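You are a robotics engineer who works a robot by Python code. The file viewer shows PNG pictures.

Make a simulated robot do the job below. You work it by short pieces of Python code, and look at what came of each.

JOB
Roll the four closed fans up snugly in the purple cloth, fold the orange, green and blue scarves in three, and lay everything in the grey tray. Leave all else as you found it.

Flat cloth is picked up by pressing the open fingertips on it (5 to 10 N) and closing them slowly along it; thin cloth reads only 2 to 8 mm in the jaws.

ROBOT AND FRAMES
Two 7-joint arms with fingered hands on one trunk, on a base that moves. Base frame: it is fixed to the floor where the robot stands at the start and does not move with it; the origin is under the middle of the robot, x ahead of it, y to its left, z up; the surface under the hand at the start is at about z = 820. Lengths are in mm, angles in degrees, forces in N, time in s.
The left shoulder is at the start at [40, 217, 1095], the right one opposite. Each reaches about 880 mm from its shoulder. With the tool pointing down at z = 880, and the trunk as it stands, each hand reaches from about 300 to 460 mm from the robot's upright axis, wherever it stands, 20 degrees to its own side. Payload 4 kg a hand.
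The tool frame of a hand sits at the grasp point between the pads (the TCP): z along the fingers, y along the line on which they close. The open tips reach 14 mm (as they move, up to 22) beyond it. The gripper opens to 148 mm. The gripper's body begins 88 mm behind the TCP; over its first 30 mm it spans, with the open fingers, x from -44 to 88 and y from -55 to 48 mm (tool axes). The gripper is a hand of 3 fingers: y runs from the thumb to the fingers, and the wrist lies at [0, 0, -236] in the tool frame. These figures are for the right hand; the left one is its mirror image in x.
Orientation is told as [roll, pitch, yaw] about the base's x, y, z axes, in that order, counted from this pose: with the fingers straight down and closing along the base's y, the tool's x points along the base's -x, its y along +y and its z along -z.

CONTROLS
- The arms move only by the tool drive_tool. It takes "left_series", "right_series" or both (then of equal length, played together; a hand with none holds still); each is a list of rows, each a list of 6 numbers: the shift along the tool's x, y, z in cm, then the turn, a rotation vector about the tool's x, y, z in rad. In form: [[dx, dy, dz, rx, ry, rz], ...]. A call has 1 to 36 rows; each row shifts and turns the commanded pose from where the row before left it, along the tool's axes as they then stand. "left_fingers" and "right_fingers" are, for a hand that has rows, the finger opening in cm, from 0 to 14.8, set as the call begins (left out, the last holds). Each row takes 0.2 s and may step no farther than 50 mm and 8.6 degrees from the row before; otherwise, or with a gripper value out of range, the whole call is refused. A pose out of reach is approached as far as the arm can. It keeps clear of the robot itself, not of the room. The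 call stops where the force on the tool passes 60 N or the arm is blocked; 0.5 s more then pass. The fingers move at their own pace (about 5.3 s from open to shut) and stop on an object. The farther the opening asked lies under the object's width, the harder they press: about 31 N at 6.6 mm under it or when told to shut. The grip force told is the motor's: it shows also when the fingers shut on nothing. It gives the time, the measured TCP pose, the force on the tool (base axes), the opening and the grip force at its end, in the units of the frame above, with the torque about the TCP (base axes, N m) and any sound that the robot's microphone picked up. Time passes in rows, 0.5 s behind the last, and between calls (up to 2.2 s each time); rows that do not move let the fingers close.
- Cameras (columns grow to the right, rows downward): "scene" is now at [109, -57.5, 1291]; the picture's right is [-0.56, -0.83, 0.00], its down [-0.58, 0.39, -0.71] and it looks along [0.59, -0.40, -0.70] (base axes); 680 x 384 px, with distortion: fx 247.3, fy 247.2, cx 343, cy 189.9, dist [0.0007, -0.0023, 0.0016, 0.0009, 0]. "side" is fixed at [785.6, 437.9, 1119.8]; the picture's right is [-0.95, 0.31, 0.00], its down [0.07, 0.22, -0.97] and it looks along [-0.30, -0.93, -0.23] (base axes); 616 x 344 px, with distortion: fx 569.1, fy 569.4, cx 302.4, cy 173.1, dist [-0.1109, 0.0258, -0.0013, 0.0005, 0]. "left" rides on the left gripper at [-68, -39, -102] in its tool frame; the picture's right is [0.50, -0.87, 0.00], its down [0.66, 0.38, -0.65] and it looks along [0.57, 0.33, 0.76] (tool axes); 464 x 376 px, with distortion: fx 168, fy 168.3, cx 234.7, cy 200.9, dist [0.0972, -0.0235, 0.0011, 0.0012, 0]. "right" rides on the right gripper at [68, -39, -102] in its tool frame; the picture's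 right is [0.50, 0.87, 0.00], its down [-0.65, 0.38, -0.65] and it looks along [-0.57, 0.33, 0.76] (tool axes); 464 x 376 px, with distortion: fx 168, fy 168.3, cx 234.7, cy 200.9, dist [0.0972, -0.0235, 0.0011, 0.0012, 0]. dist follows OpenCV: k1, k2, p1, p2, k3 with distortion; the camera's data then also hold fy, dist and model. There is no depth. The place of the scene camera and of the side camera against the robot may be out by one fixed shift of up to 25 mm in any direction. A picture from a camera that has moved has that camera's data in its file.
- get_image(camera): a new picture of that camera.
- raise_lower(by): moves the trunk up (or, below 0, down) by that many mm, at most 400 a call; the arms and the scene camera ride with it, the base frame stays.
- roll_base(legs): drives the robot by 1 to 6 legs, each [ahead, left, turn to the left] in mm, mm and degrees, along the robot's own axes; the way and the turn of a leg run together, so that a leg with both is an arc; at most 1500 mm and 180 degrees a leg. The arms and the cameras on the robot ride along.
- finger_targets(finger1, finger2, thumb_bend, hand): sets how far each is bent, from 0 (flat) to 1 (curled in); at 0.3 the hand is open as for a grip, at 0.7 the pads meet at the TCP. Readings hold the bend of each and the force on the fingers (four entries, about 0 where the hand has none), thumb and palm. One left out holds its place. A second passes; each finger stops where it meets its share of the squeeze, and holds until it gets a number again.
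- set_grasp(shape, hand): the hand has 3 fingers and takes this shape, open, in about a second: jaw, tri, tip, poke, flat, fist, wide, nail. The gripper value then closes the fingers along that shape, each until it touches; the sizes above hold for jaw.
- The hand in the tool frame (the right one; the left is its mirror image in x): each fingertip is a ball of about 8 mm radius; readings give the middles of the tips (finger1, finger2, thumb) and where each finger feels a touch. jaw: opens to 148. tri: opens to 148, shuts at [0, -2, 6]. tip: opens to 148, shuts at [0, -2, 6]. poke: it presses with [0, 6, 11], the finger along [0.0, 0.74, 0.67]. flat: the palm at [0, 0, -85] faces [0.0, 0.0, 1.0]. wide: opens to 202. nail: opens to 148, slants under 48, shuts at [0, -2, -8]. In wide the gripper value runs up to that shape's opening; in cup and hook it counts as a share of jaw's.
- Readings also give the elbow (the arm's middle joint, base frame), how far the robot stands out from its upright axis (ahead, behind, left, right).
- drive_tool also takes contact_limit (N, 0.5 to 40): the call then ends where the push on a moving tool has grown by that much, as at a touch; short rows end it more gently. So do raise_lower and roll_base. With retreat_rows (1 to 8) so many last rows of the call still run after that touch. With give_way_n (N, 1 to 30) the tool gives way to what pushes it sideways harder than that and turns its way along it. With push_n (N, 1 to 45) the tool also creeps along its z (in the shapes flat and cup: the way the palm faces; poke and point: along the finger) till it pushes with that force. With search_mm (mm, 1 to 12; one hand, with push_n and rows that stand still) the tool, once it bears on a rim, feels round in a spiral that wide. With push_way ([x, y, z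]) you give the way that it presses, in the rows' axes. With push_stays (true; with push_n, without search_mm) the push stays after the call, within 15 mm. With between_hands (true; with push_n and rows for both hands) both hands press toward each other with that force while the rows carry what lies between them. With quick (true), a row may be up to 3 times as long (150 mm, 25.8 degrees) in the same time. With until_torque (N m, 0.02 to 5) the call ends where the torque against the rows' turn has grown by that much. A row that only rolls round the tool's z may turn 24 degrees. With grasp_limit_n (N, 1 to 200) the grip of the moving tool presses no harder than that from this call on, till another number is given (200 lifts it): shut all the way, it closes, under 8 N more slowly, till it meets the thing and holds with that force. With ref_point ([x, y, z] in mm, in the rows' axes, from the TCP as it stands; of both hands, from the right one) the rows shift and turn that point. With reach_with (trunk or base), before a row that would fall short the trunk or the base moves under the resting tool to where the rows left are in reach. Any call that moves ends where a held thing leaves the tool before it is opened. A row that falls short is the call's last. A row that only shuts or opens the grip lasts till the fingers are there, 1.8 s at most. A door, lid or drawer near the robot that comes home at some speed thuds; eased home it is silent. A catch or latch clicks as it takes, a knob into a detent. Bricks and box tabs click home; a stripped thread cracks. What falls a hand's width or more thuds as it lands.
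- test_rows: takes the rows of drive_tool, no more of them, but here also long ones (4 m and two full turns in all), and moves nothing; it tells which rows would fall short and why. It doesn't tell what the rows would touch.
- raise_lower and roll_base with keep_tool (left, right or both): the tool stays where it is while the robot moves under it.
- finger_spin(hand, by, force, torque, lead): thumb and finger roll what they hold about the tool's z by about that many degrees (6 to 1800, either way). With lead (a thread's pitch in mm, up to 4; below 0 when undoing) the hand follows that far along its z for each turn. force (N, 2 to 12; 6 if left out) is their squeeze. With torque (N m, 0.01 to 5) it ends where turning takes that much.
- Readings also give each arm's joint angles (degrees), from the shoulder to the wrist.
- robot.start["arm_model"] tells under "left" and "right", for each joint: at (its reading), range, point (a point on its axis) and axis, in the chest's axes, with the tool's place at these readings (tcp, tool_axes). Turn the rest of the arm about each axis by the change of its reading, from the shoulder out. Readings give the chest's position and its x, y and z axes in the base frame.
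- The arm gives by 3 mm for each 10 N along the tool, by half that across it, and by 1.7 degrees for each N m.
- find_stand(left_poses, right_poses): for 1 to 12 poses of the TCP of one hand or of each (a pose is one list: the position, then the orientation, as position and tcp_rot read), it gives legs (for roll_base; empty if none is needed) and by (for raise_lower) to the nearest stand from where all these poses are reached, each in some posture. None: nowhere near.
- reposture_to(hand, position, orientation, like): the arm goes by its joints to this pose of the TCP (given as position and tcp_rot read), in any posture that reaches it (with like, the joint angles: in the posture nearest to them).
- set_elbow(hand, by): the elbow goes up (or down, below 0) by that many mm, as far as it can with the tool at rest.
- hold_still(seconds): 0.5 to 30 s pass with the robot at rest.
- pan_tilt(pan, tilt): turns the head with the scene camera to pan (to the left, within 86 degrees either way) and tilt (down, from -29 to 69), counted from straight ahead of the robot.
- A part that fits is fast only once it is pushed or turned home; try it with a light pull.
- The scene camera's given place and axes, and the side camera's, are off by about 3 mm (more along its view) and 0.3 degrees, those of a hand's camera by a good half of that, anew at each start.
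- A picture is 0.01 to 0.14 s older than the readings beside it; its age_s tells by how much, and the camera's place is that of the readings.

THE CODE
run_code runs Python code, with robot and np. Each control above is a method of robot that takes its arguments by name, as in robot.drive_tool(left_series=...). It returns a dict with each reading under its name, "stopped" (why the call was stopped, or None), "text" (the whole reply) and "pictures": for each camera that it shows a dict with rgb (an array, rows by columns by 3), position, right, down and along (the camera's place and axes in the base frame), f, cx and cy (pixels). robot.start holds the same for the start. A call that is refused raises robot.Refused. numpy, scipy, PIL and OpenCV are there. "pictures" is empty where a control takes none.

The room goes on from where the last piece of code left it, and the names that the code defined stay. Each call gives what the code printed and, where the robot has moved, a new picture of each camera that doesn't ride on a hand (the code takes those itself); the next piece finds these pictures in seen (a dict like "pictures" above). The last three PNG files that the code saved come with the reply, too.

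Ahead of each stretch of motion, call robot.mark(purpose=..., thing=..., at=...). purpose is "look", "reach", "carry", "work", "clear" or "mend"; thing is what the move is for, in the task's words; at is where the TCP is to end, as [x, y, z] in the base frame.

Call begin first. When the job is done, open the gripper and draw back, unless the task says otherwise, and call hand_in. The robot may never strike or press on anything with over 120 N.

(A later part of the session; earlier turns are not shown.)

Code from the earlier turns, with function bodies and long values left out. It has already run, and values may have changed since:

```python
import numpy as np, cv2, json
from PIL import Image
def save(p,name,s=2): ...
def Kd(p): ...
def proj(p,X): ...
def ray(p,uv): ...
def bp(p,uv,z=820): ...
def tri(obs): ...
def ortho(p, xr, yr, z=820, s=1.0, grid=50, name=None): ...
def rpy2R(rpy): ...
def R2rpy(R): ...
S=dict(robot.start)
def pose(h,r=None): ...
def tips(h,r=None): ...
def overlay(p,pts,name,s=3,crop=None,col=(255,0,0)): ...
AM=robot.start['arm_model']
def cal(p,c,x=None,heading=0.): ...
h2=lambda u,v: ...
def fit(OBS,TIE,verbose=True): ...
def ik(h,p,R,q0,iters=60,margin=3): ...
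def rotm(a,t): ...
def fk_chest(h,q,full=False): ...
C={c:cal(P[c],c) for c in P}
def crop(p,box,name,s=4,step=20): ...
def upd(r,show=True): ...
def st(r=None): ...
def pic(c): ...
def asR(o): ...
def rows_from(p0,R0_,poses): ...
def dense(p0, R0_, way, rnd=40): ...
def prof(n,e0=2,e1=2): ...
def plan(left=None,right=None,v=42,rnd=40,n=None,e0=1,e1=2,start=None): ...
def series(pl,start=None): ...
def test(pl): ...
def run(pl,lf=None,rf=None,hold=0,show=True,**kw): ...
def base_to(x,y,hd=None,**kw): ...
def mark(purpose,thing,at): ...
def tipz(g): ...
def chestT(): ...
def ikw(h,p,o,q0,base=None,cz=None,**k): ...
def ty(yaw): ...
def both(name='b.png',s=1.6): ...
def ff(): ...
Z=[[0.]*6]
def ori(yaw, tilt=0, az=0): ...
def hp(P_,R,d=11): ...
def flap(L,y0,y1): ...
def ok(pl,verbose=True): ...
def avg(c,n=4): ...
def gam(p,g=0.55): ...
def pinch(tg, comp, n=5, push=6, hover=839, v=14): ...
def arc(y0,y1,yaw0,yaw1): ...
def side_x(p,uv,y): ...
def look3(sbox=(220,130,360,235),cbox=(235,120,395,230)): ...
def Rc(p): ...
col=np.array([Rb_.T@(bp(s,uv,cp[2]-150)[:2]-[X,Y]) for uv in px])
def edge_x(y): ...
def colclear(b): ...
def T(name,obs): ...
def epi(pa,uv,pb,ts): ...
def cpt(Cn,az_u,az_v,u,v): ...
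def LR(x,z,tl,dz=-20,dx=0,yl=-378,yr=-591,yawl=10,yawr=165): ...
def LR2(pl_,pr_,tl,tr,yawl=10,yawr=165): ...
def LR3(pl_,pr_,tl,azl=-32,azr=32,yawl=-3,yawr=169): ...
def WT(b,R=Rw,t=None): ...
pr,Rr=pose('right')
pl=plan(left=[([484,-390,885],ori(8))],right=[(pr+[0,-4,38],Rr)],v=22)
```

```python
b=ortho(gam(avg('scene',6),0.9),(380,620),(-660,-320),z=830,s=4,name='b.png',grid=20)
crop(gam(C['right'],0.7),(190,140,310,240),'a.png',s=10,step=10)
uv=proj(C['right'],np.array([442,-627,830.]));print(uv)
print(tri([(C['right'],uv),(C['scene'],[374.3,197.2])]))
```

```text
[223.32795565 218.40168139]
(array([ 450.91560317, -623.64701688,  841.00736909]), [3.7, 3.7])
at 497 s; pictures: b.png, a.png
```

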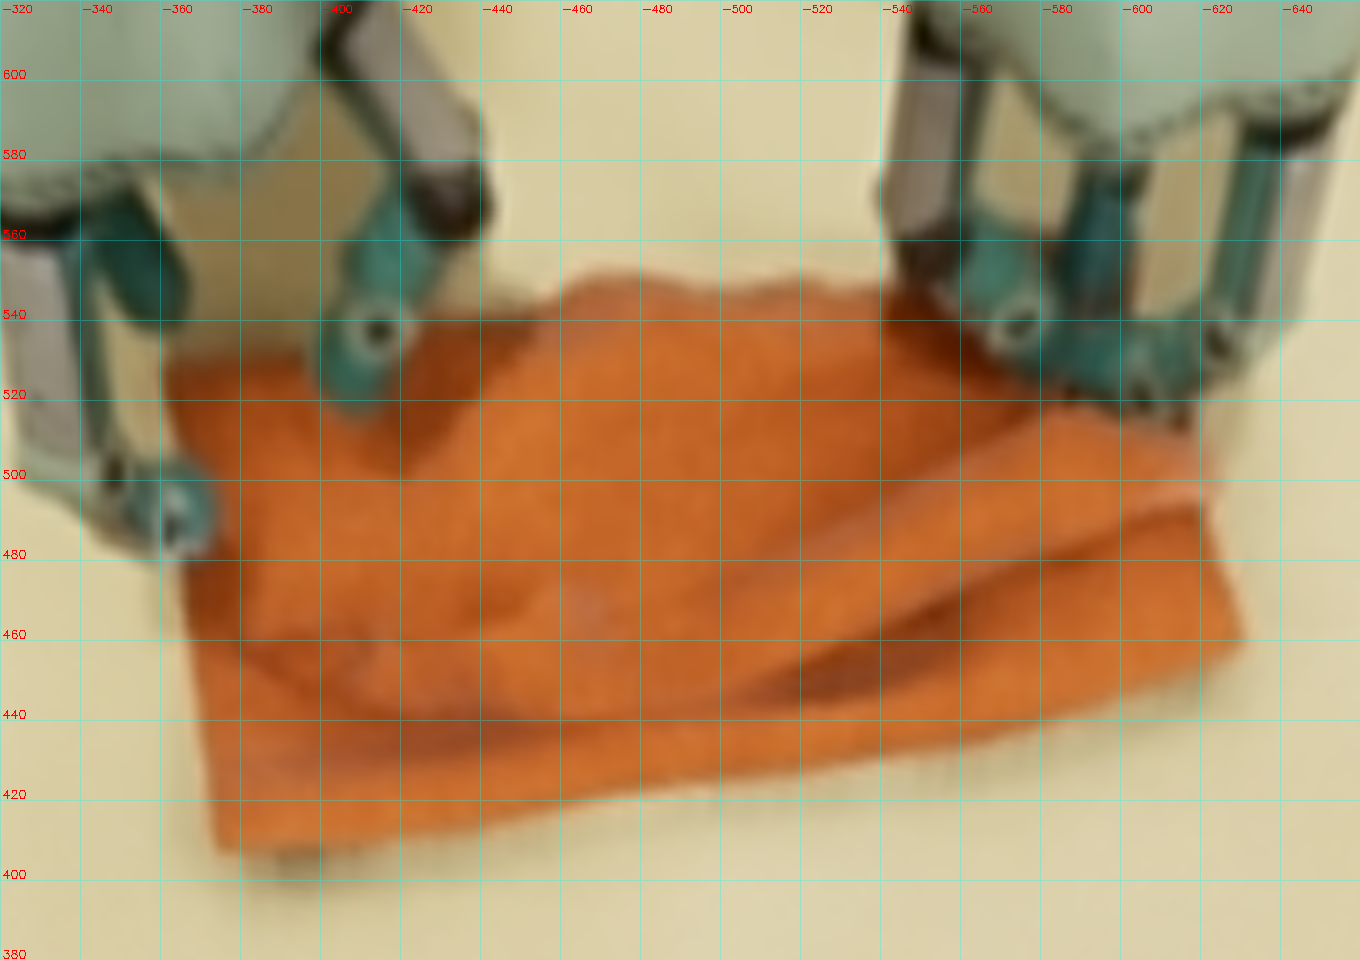

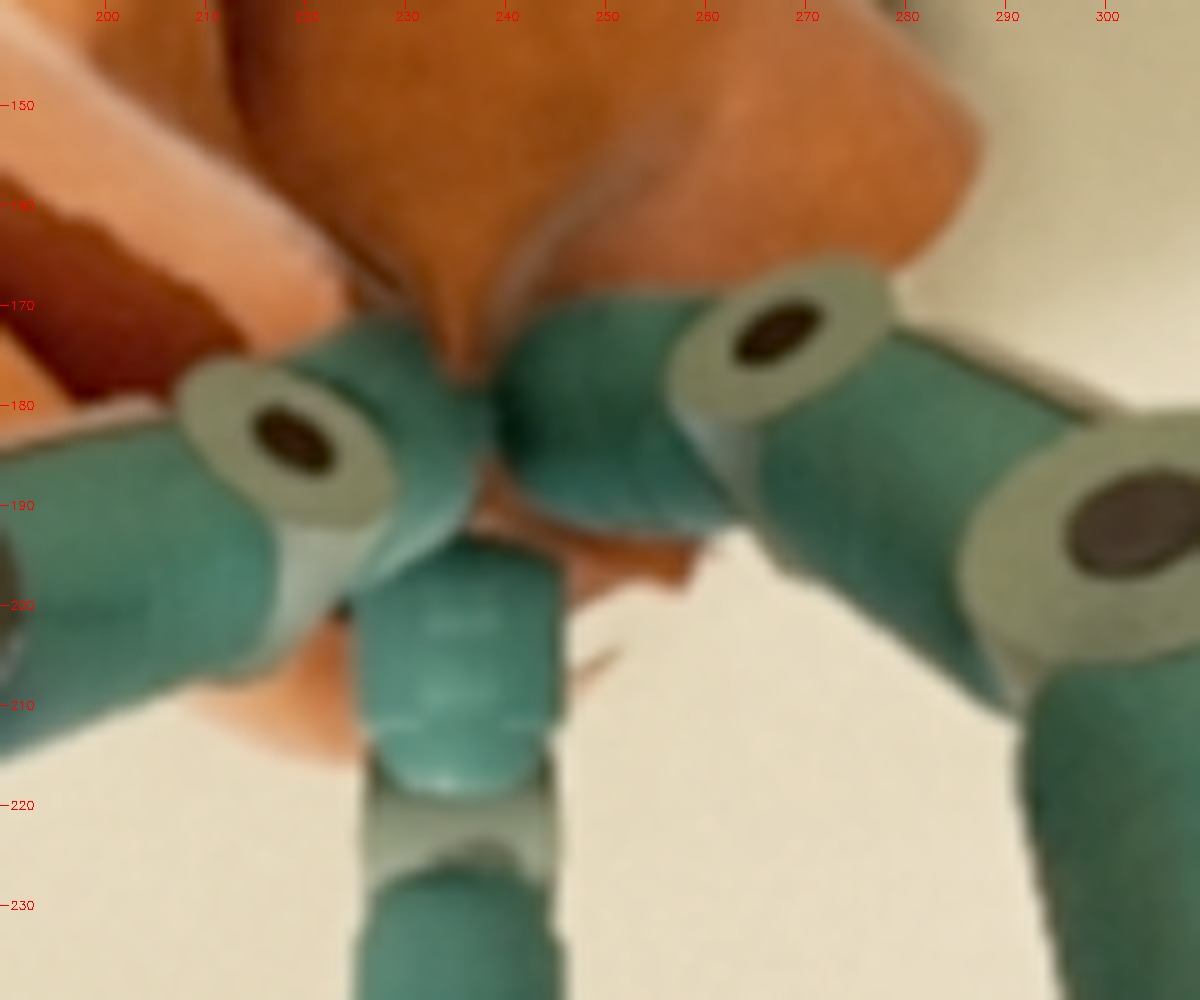

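```python
cl=np.array([494,-394.])
mark('reach','orange scarf',[*cl,838])
pl=plan(left=[([*cl,858],ori(5))],v=20)
if ok(pl):
    run(plan(left=[([*cl,858],ori(5)),([*cl,843],ori(5))],v=20),show=False)
    upd(robot.drive_tool(left_series=Z*4,push_n=8),show=False);print(S['left_position'],S['left_ft_force'])
    upd(robot.drive_tool(left_series=Z*8,left_fingers=0,push_n=8,grasp_limit_n=30))
    pl=plan(left=[([495,-391,885],ori(3)),([505,-392,985],ori(0,22,0))],right=[([508,-583,890],ori(193)),([520,-586,985],ori(190,22,0))],v=30)
    if ok(pl):
        mark('carry','orange scarf',[505,-392,985])
        run(pl)
        look3((220,60,380,235),(235,100,395,230))
```

```text
[493.6, -394.3, 836.5] [-0.4, 1.1, 7.9]
t 503.6 stopped: None base [17.0, -484.8, -1.4] chest [23.1, -483.6, 1183.5]
  left [494.6, -395.1, 835.7] [-0.1, -0.1, 5.3] F [0.8, -0.1, 7.6] gap 10.4 g 30.4 q [101, 19, -129, 102, -102, 63, -23]
  right [507.7, -581.6, 872.0] [0.1, -0.1, -164.7] F [0.6, 0.7, -0.9] gap 0.5 g 30.3 q [104, 18, -126, 98, -97, 67, -52]
t 505.6 stopped: None base [17.0, -484.8, -1.4] chest [23.2, -483.5, 1183.5]
  left [504.1, -392.7, 981.3] [-0.1, -22.1, 0.0] F [0.7, -3.5, -0.7] gap 10.4 g 29.8 q [121, 22, -127, 123, -120, 68, -7]
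  right [520.2, -585.1, 984.9] [3.7, 21.5, -169.5] F [-0.2, 4.5, -0.3] gap 0.5 g 29.9 q [120, 22, -125, 118, -117, 68, -23]
   err left [-0.9 -0.7 -3.7] 0.1 rows 7
   err right [ 0.2  0.9 -0.1] 0.4 rows 7
at 506 s; pictures: scene, side, a.png, c.png, b.png
```

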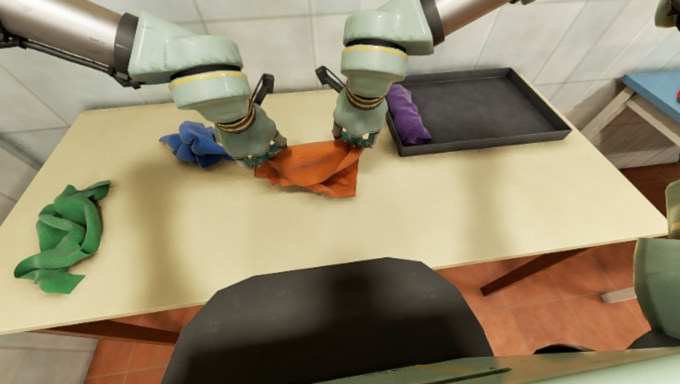

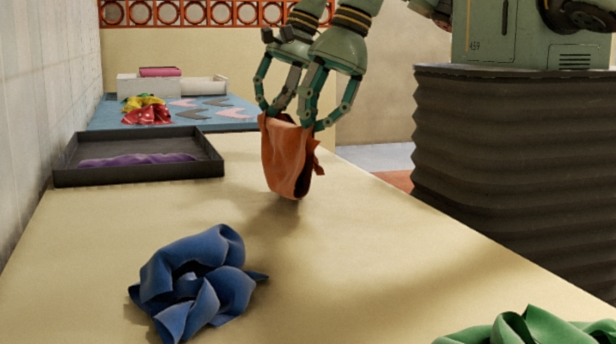

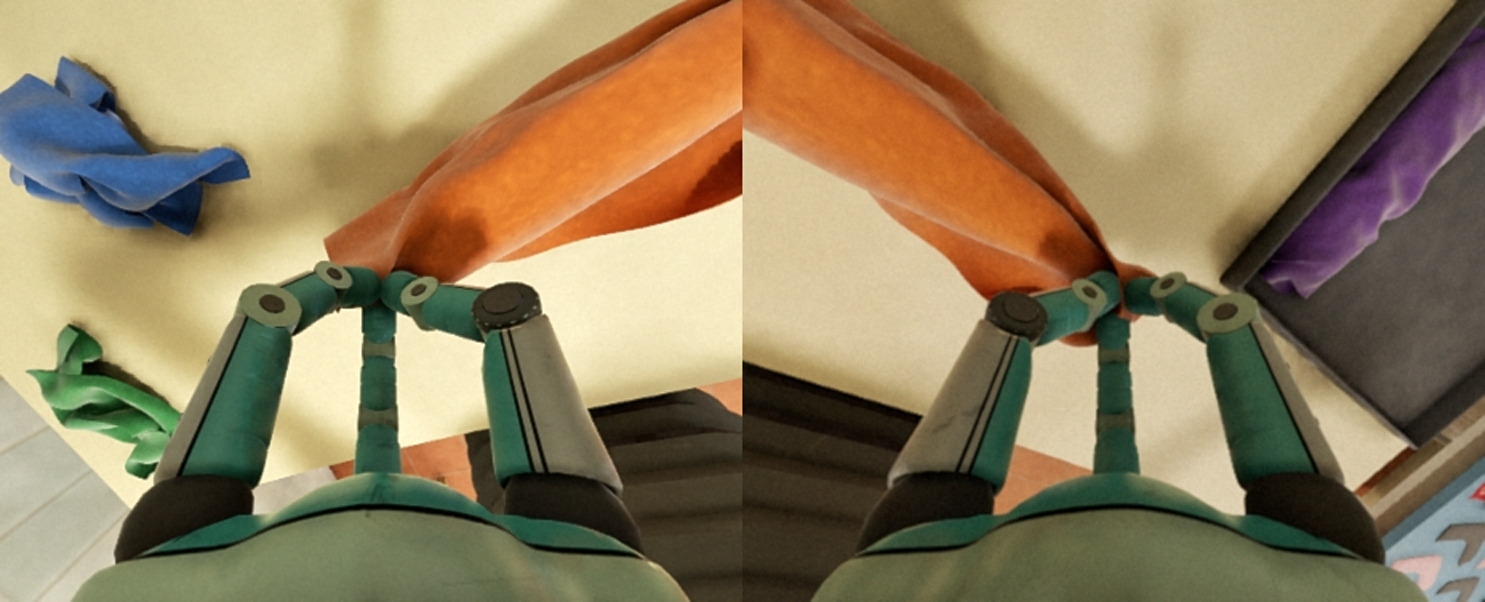

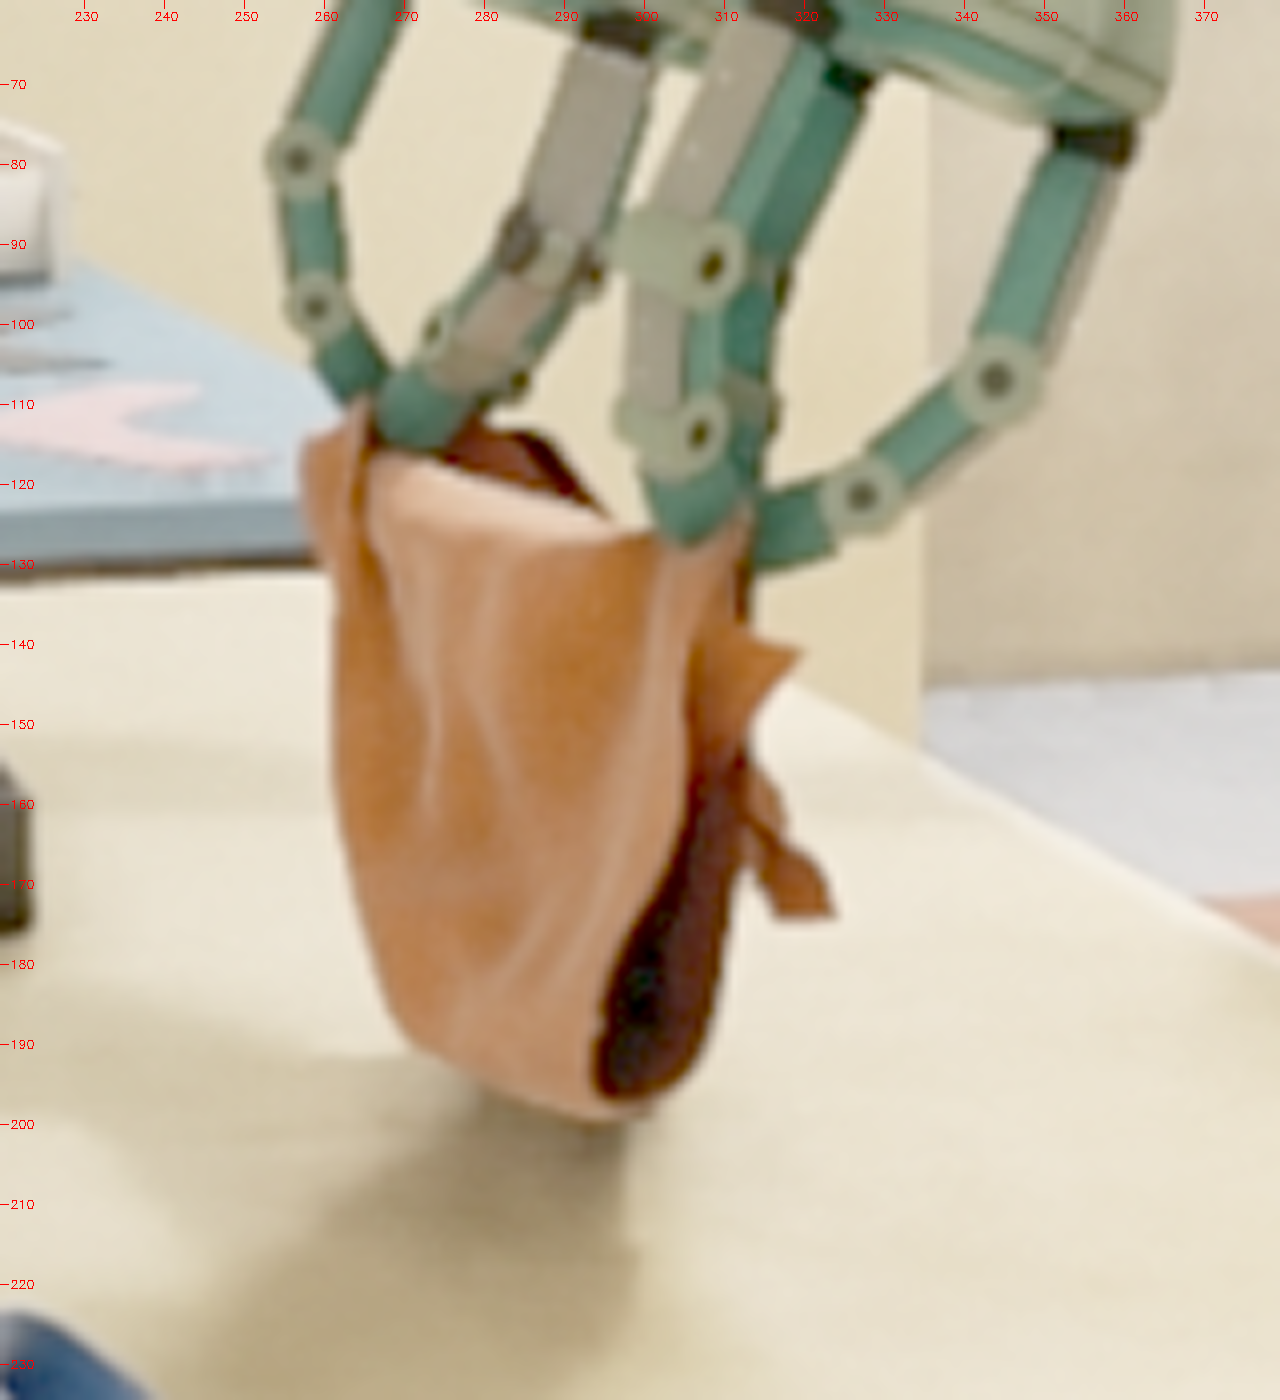

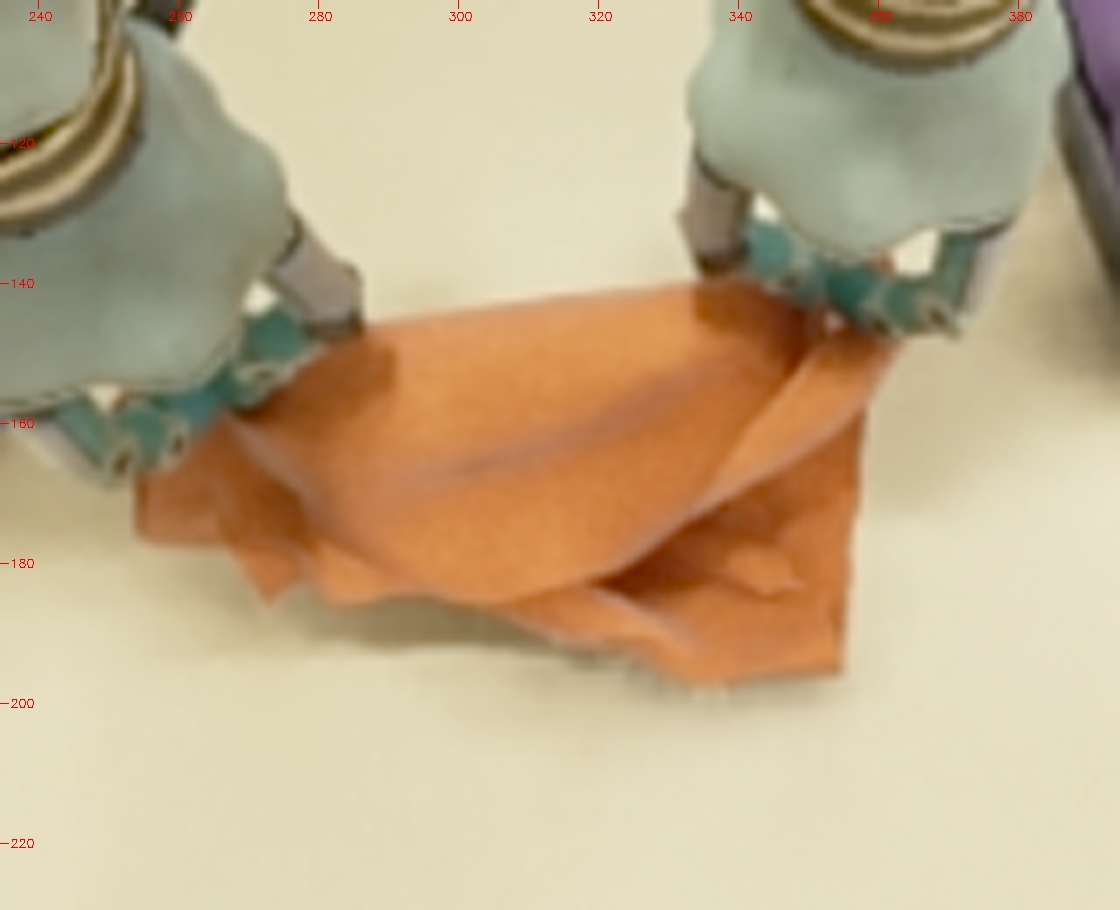

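```python
st()
crop(gam(avg('scene',8),0.9),(235,125,385,215),'b.png',s=10,step=10)
crop(gam(avg('side',8),0.7),(245,100,345,215),'c.png',s=10,step=10)
avg('left',4);avg('right',4)
Image.fromarray(np.hstack([crop(gam(C['left'],0.8),(170,0,464,230),None,s=3),crop(gam(C['right'],0.8),(0,0,294,230),None,s=3)])).save('a.png')
```

```text
t 505.6 stopped: None base [17.0, -484.8, -1.4] chest [23.2, -483.5, 1183.5]
  left [504.1, -392.7, 981.3] [-0.1, -22.1, 0.0] F [0.7, -3.5, -0.7] gap 10.4 g 29.8 q [121, 22, -127, 123, -120, 68, -7]
  right [520.2, -585.1, 984.9] [3.7, 21.5, -169.5] F [-0.2, 4.5, -0.3] gap 0.5 g 29.9 q [120, 22, -125, 118, -117, 68, -23]
at 506 s; pictures: b.png, c.png, a.png
```

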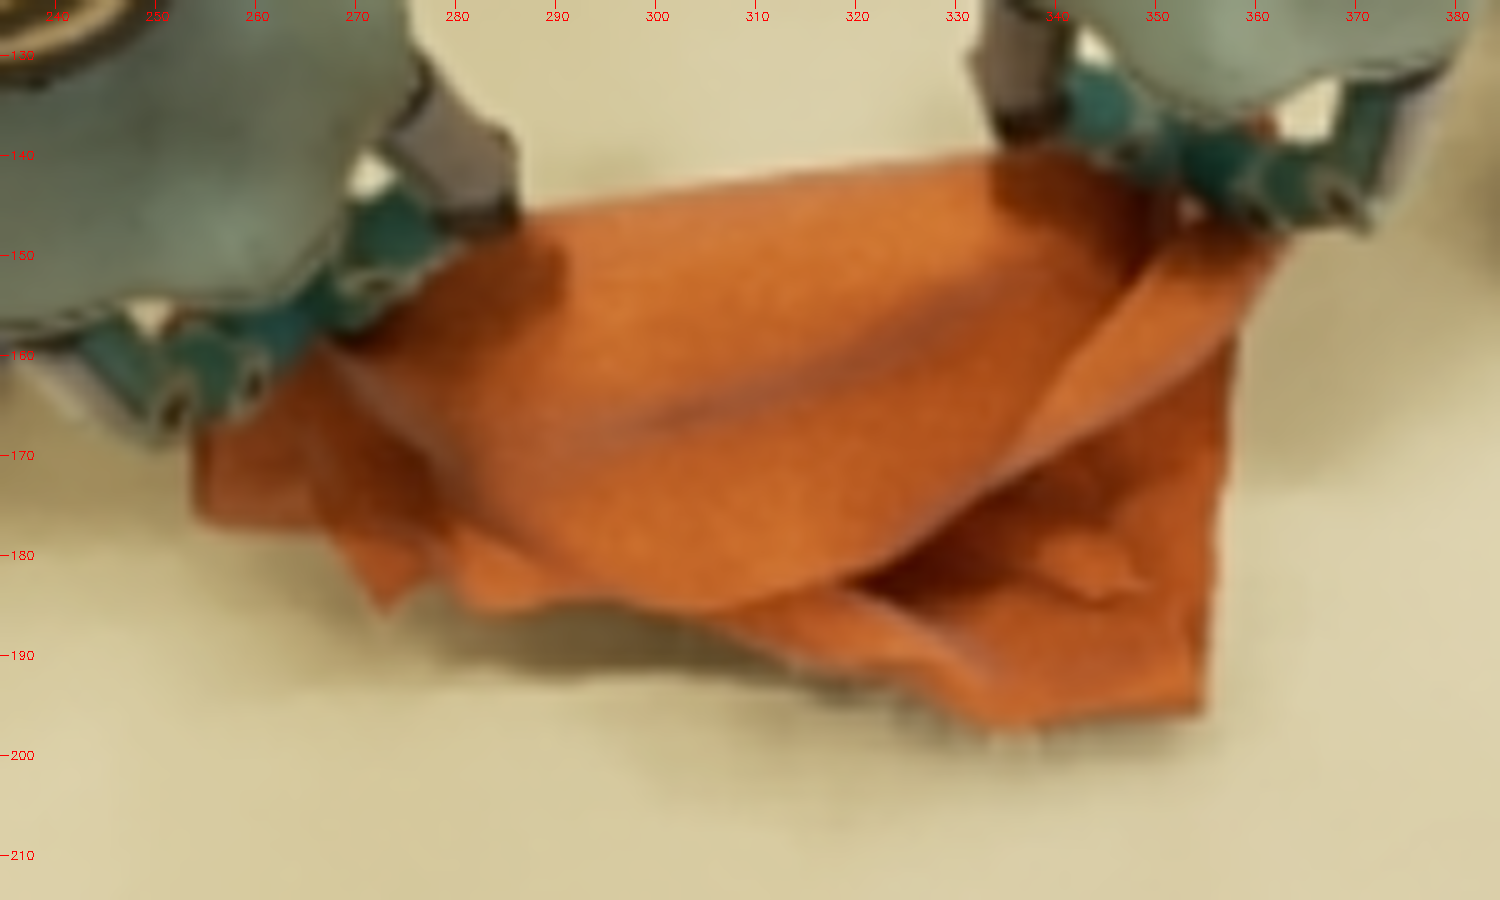

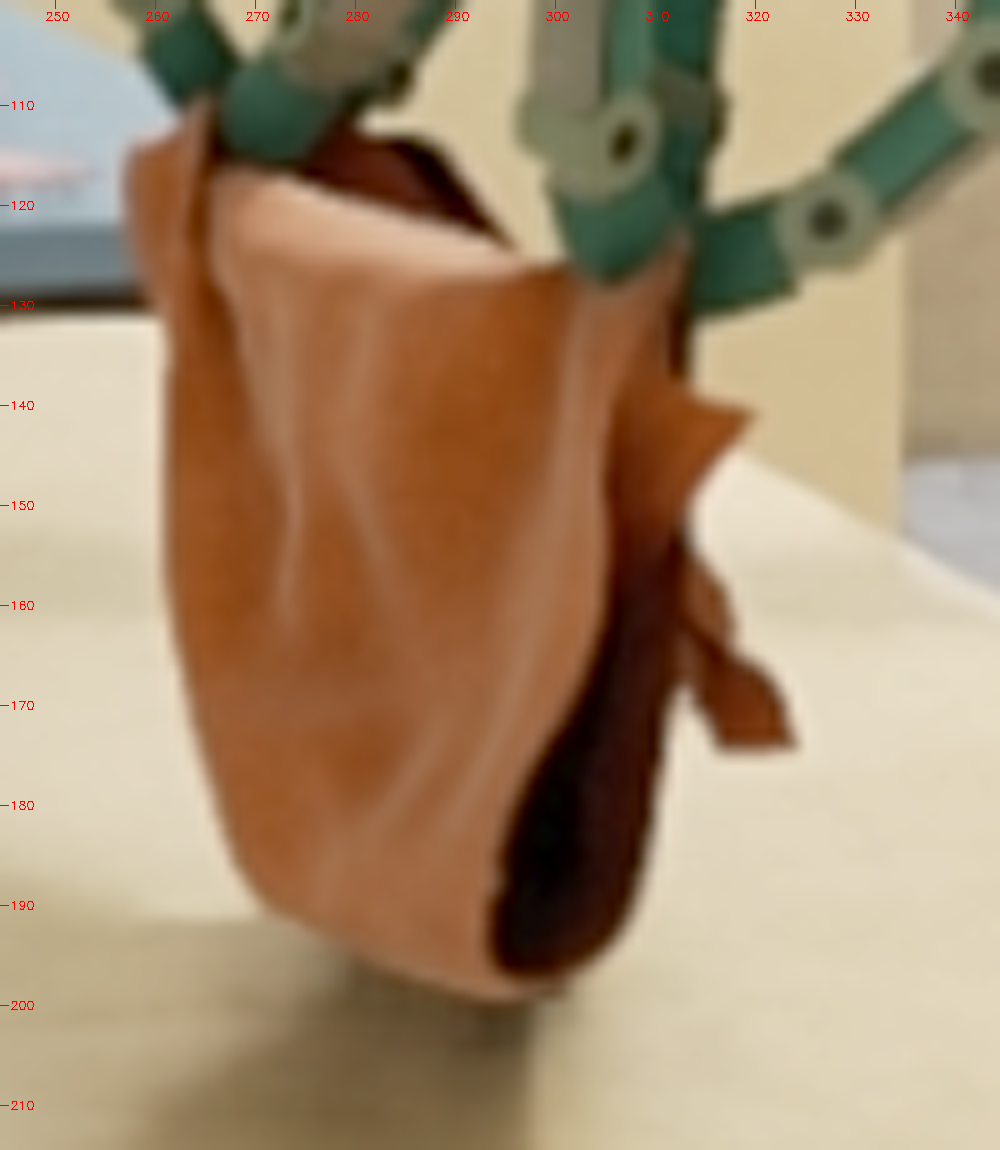

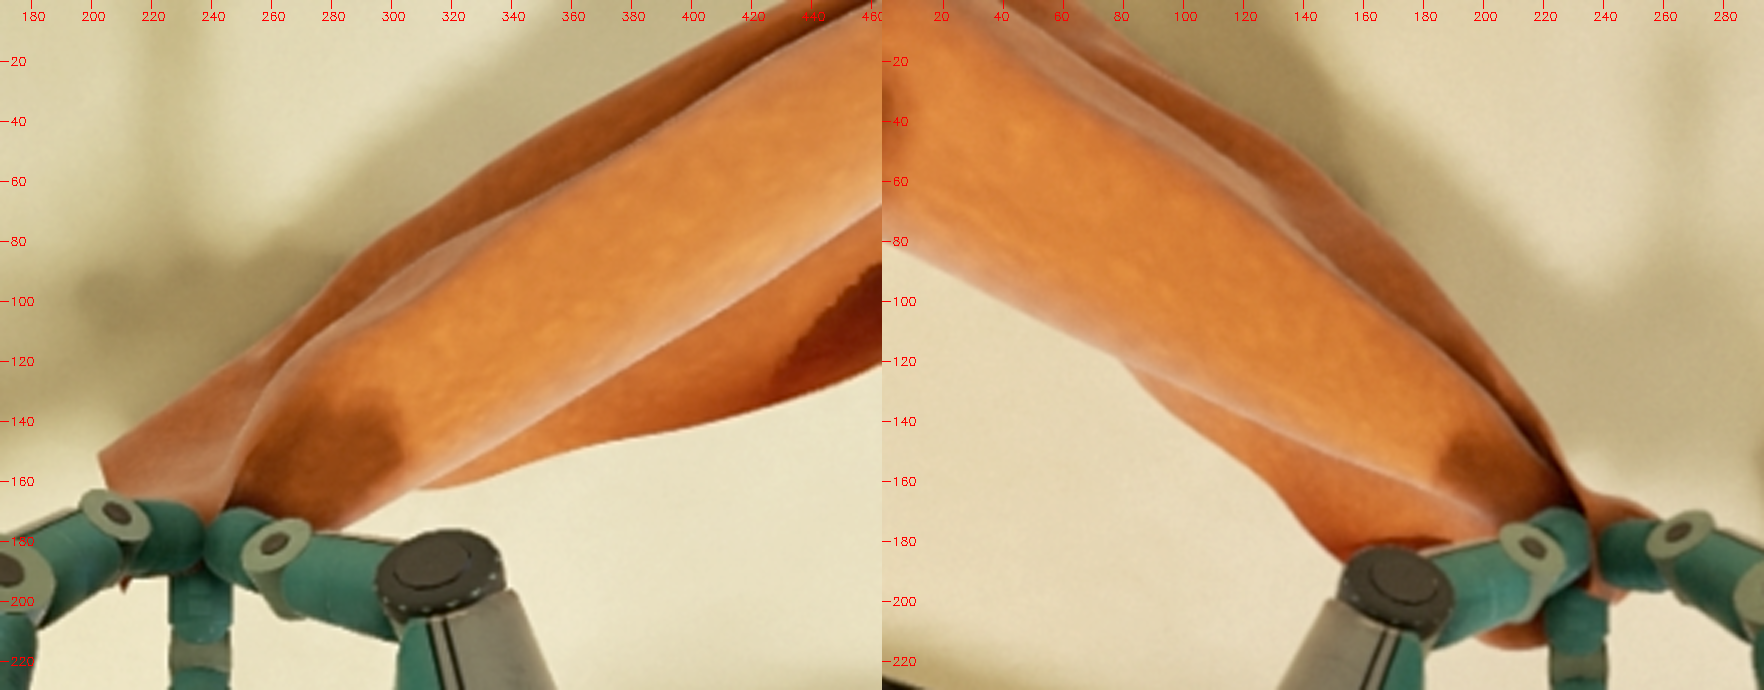

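```python
print('B-left corner',tri([(C['scene'],[273,186]),(C['side'],[324,174])]))
print('A-right corner',bp(C['scene'],[349,183.5],835))
print('bottom pts',bp(C['scene'],[[354.5,195.5],[334,197]],825))
print(col)
for hd in (0,-15,-25,-35,-45,-60):
    xs=[x for x in range(-100,60,2) if colclear(np.array([x,-800.,hd]))>=18]
    print(hd,max(xs))
print({k:S[k] for k in S if 'stands' in k or 'out' in k})
print(AM['left']['range'],AM['right']['range'])
```

```text
B-left corner (array([ 484.10797175, -394.30676973,  896.73279311]), [1.1, 1.1])
A-right corner [ 508.27911909 -574.44095115  835.        ]
bottom pts [[ 475.83658447 -582.97067634  825.        ]
 [ 479.96935276 -530.85806287  825.        ]]
[[ 130.72000608  172.83899573]
 [ 165.36657891  169.11606716]
 [ 195.53319386  153.65970008]
 [ 211.13710191  129.68637423]
 [ 224.355949     87.57872034]
 [ 225.21635562    4.32444213]
 [ 223.38681793  -83.37374451]
 [ 212.23445335 -124.36370128]
 [ 179.72281947 -158.22540942]
 [ 137.08270447 -170.17342718]
 [ 106.53522935 -169.0006249 ]]
0 24
-15 12
-25 4
-35 2
-45 2
-60 18
{'stands out': [540.0, 280.0, 410.0, 400.0], "left joints allow a turn about the tool's z of": [170.0, -220.0], "right joints allow a turn about the tool's z of": [240.0, -160.0], 'left hand out of reach, approached as far as the arm can': 'row 15 (row 15: joint 5 at its end (1 is at the shoulder); short by 9.0 mm and 3.0 degrees)', 'right hand out of reach, approached as far as the arm can': 'row 15 (row 15: joint 5 at its end (1 is at the shoulder); short by 7.0 mm and 2.0 degrees)'}
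[[-66.0, 170.0], [-23.0, 147.0], [-147.0, 147.0], [2.0, 144.0], [-164.0, 164.0], [-164.0, 164.0], [-172.0, 172.0]] [[-66.0, 170.0], [-23.0, 147.0], [-147.0, 147.0], [2.0, 144.0], [-164.0, 164.0], [-164.0, 164.0], [-172.0, 172.0]]
at 506 s; pictures: none, as the robot has not moved
```

```python
def LW(pl_,pr_,t,yl=2,yr=190): return LR2(pl_,pr_,t,t,yl,yr)
W_=[LW([425,-394,928],[428,-583,930],8),LW([418,-394,898],[420,-583,902],6),LW([470,-394,843],[472,-583,850],8)]
pl=plan(left=[w[0] for w in W_],right=[w[1] for w in W_],v=22,rnd=15)
if ok(pl):
    mark('mend','orange scarf',W_[-1][0][0])
    run(pl)
    look3((240,120,420,240),(235,130,395,245))
```

```text
t 509.0 stopped: None base [17.0, -484.9, -1.4] chest [23.3, -483.7, 1182.6]
  left [467.8, -392.7, 855.4] [-0.1, -7.6, 1.8] F [0.1, -2.0, 0.2] gap 10.4 g 30.0 q [106, 20, -130, 116, -118, 63, -8]
  right [469.7, -584.7, 862.6] [1.6, 7.8, -170.0] F [0.1, 2.6, 0.0] gap 0.4 g 30.1 q [106, 19, -128, 114, -116, 64, -23]
   err left [-0.4  1.3 -0.5] 0.5 rows 11
   err right [-0.5 -1.7 -0.3] 0.2 rows 11
at 509 s; pictures: scene, side, a.png, c.png, b.png
```

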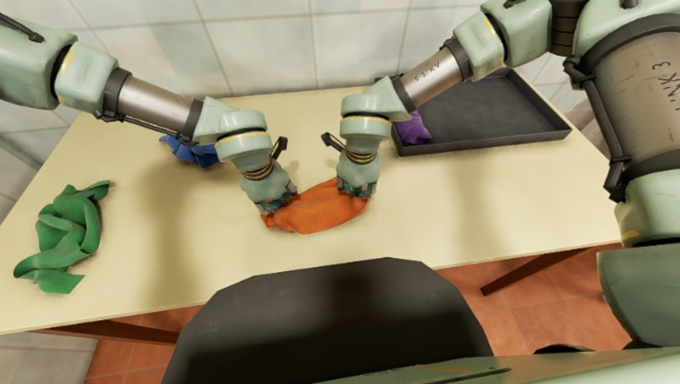

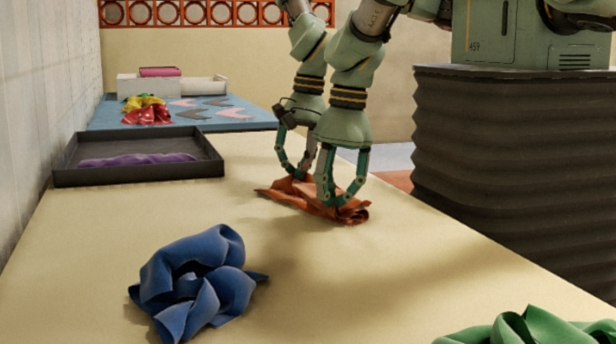

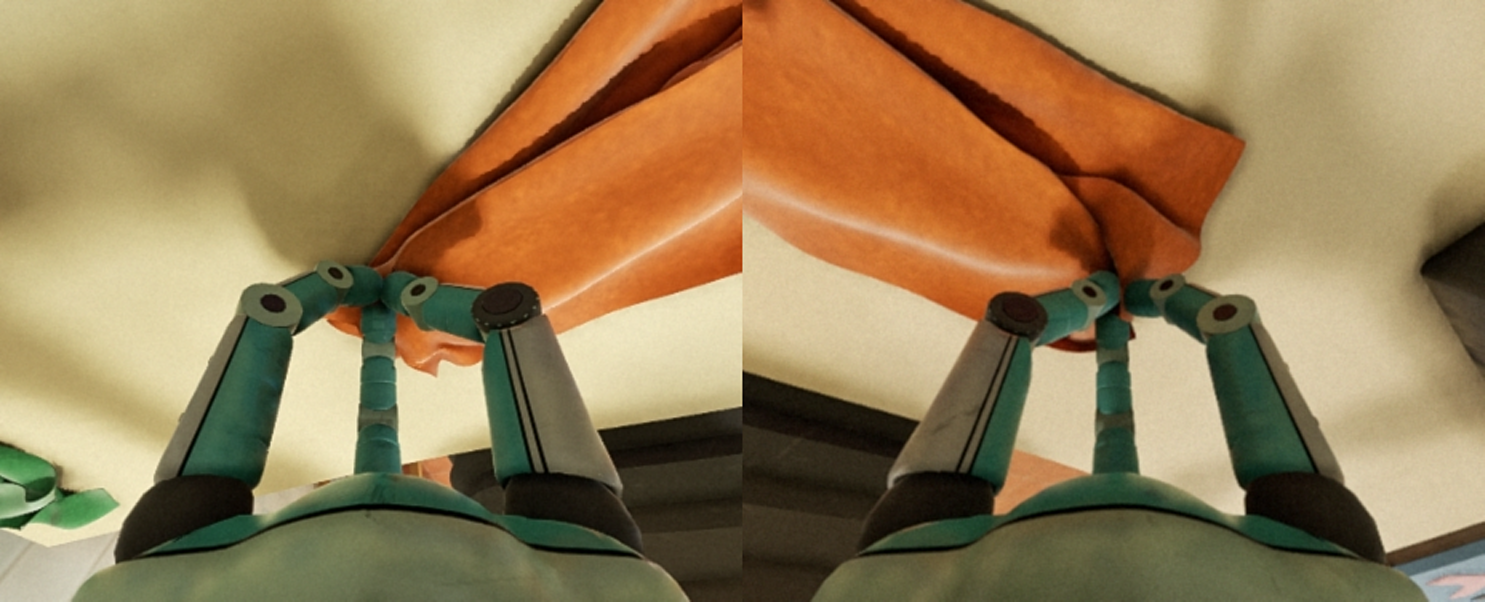

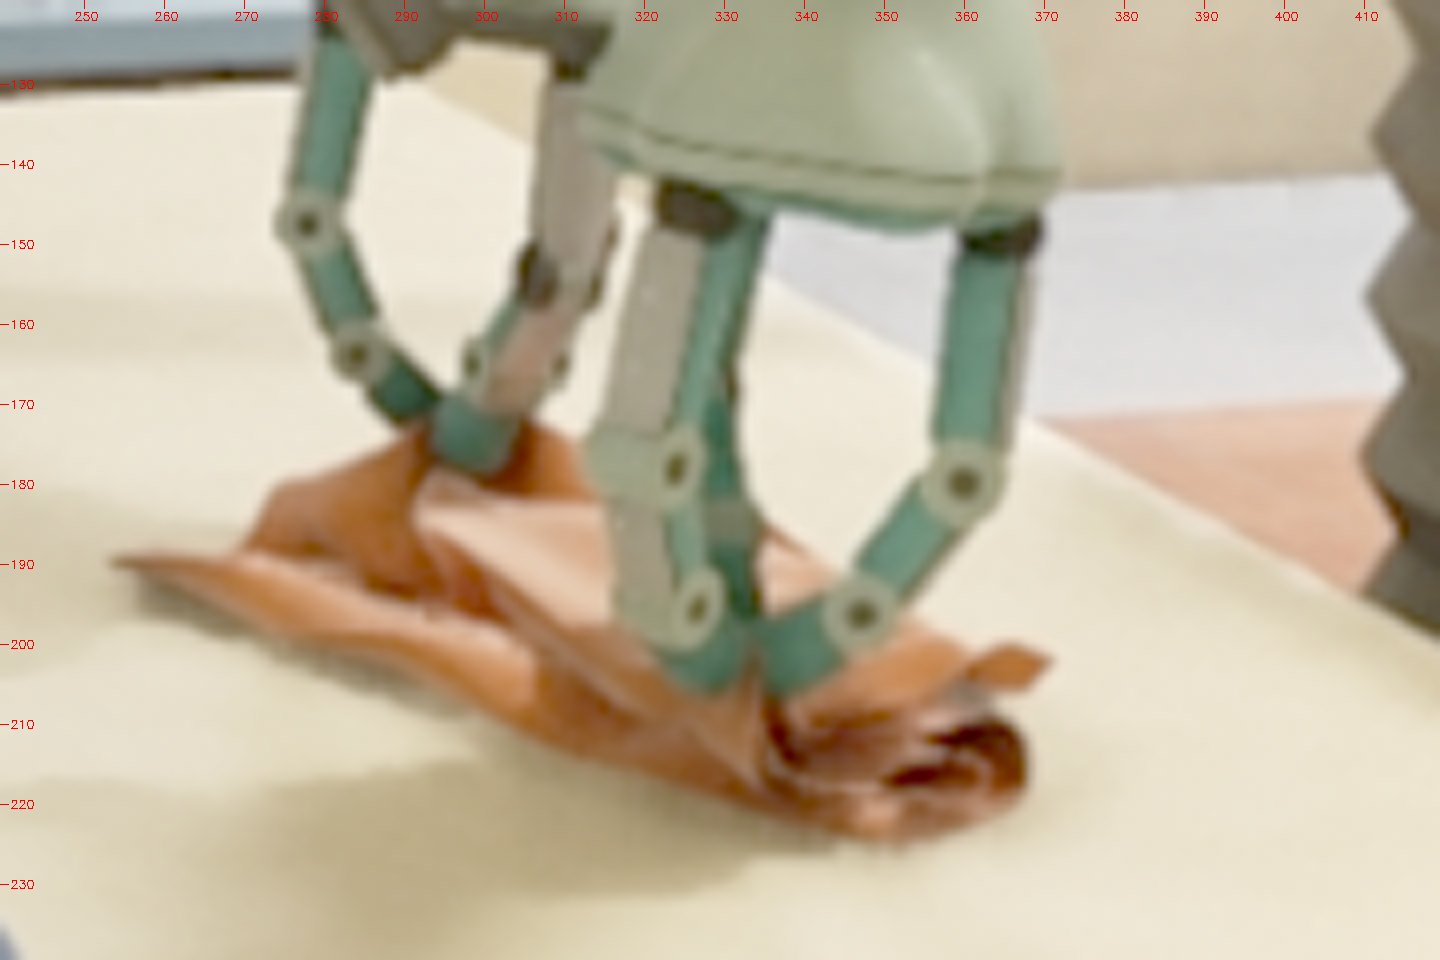

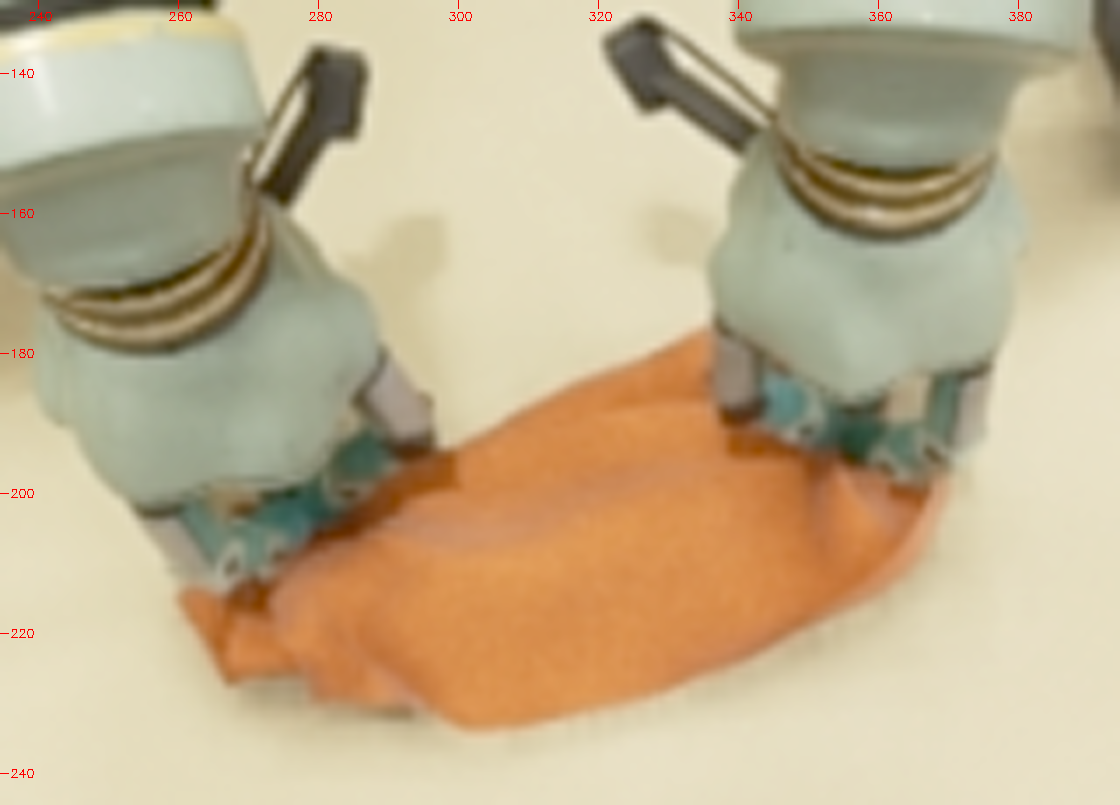

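```python
pL,RL=pose('left');pR,RR=pose('right')
pl=plan(left=[(pL+[0,0,2],RL),(pL+[-5,0,14],RL),([435,-385,900],ori(20))],right=[(pR+[0,0,2],RR),(pR+[-5,0,12],RR),([440,-598,900],ori(170))],v=16,rnd=5,e0=3)
if ok(pl):
    mark('clear','orange scarf',[435,-385,900])
    run(pl,lf=38,rf=38)
    look3((240,140,400,240),(235,150,395,245))
```

```text
t 512.0 stopped: None base [17.0, -484.8, -1.4] chest [23.2, -483.7, 1182.2]
  left [435.2, -384.6, 900.6] [0.2, -0.4, 20.2] F [0.5, 0.0, 0.0] gap 37.4 g 0.0 q [109, 24, -124, 119, -106, 70, 0]
  right [440.3, -598.4, 900.6] [-0.1, 0.2, 170.0] F [0.1, 0.1, -0.2] gap 39.1 g 0.0 q [109, 24, -124, 116, -104, 69, -15]
   err left [0.2 0.4 0.6] 0.5 rows 11
   err right [ 0.3 -0.4  0.6] 0.2 rows 11
at 512 s; pictures: scene, side, a.png, c.png, b.png
```

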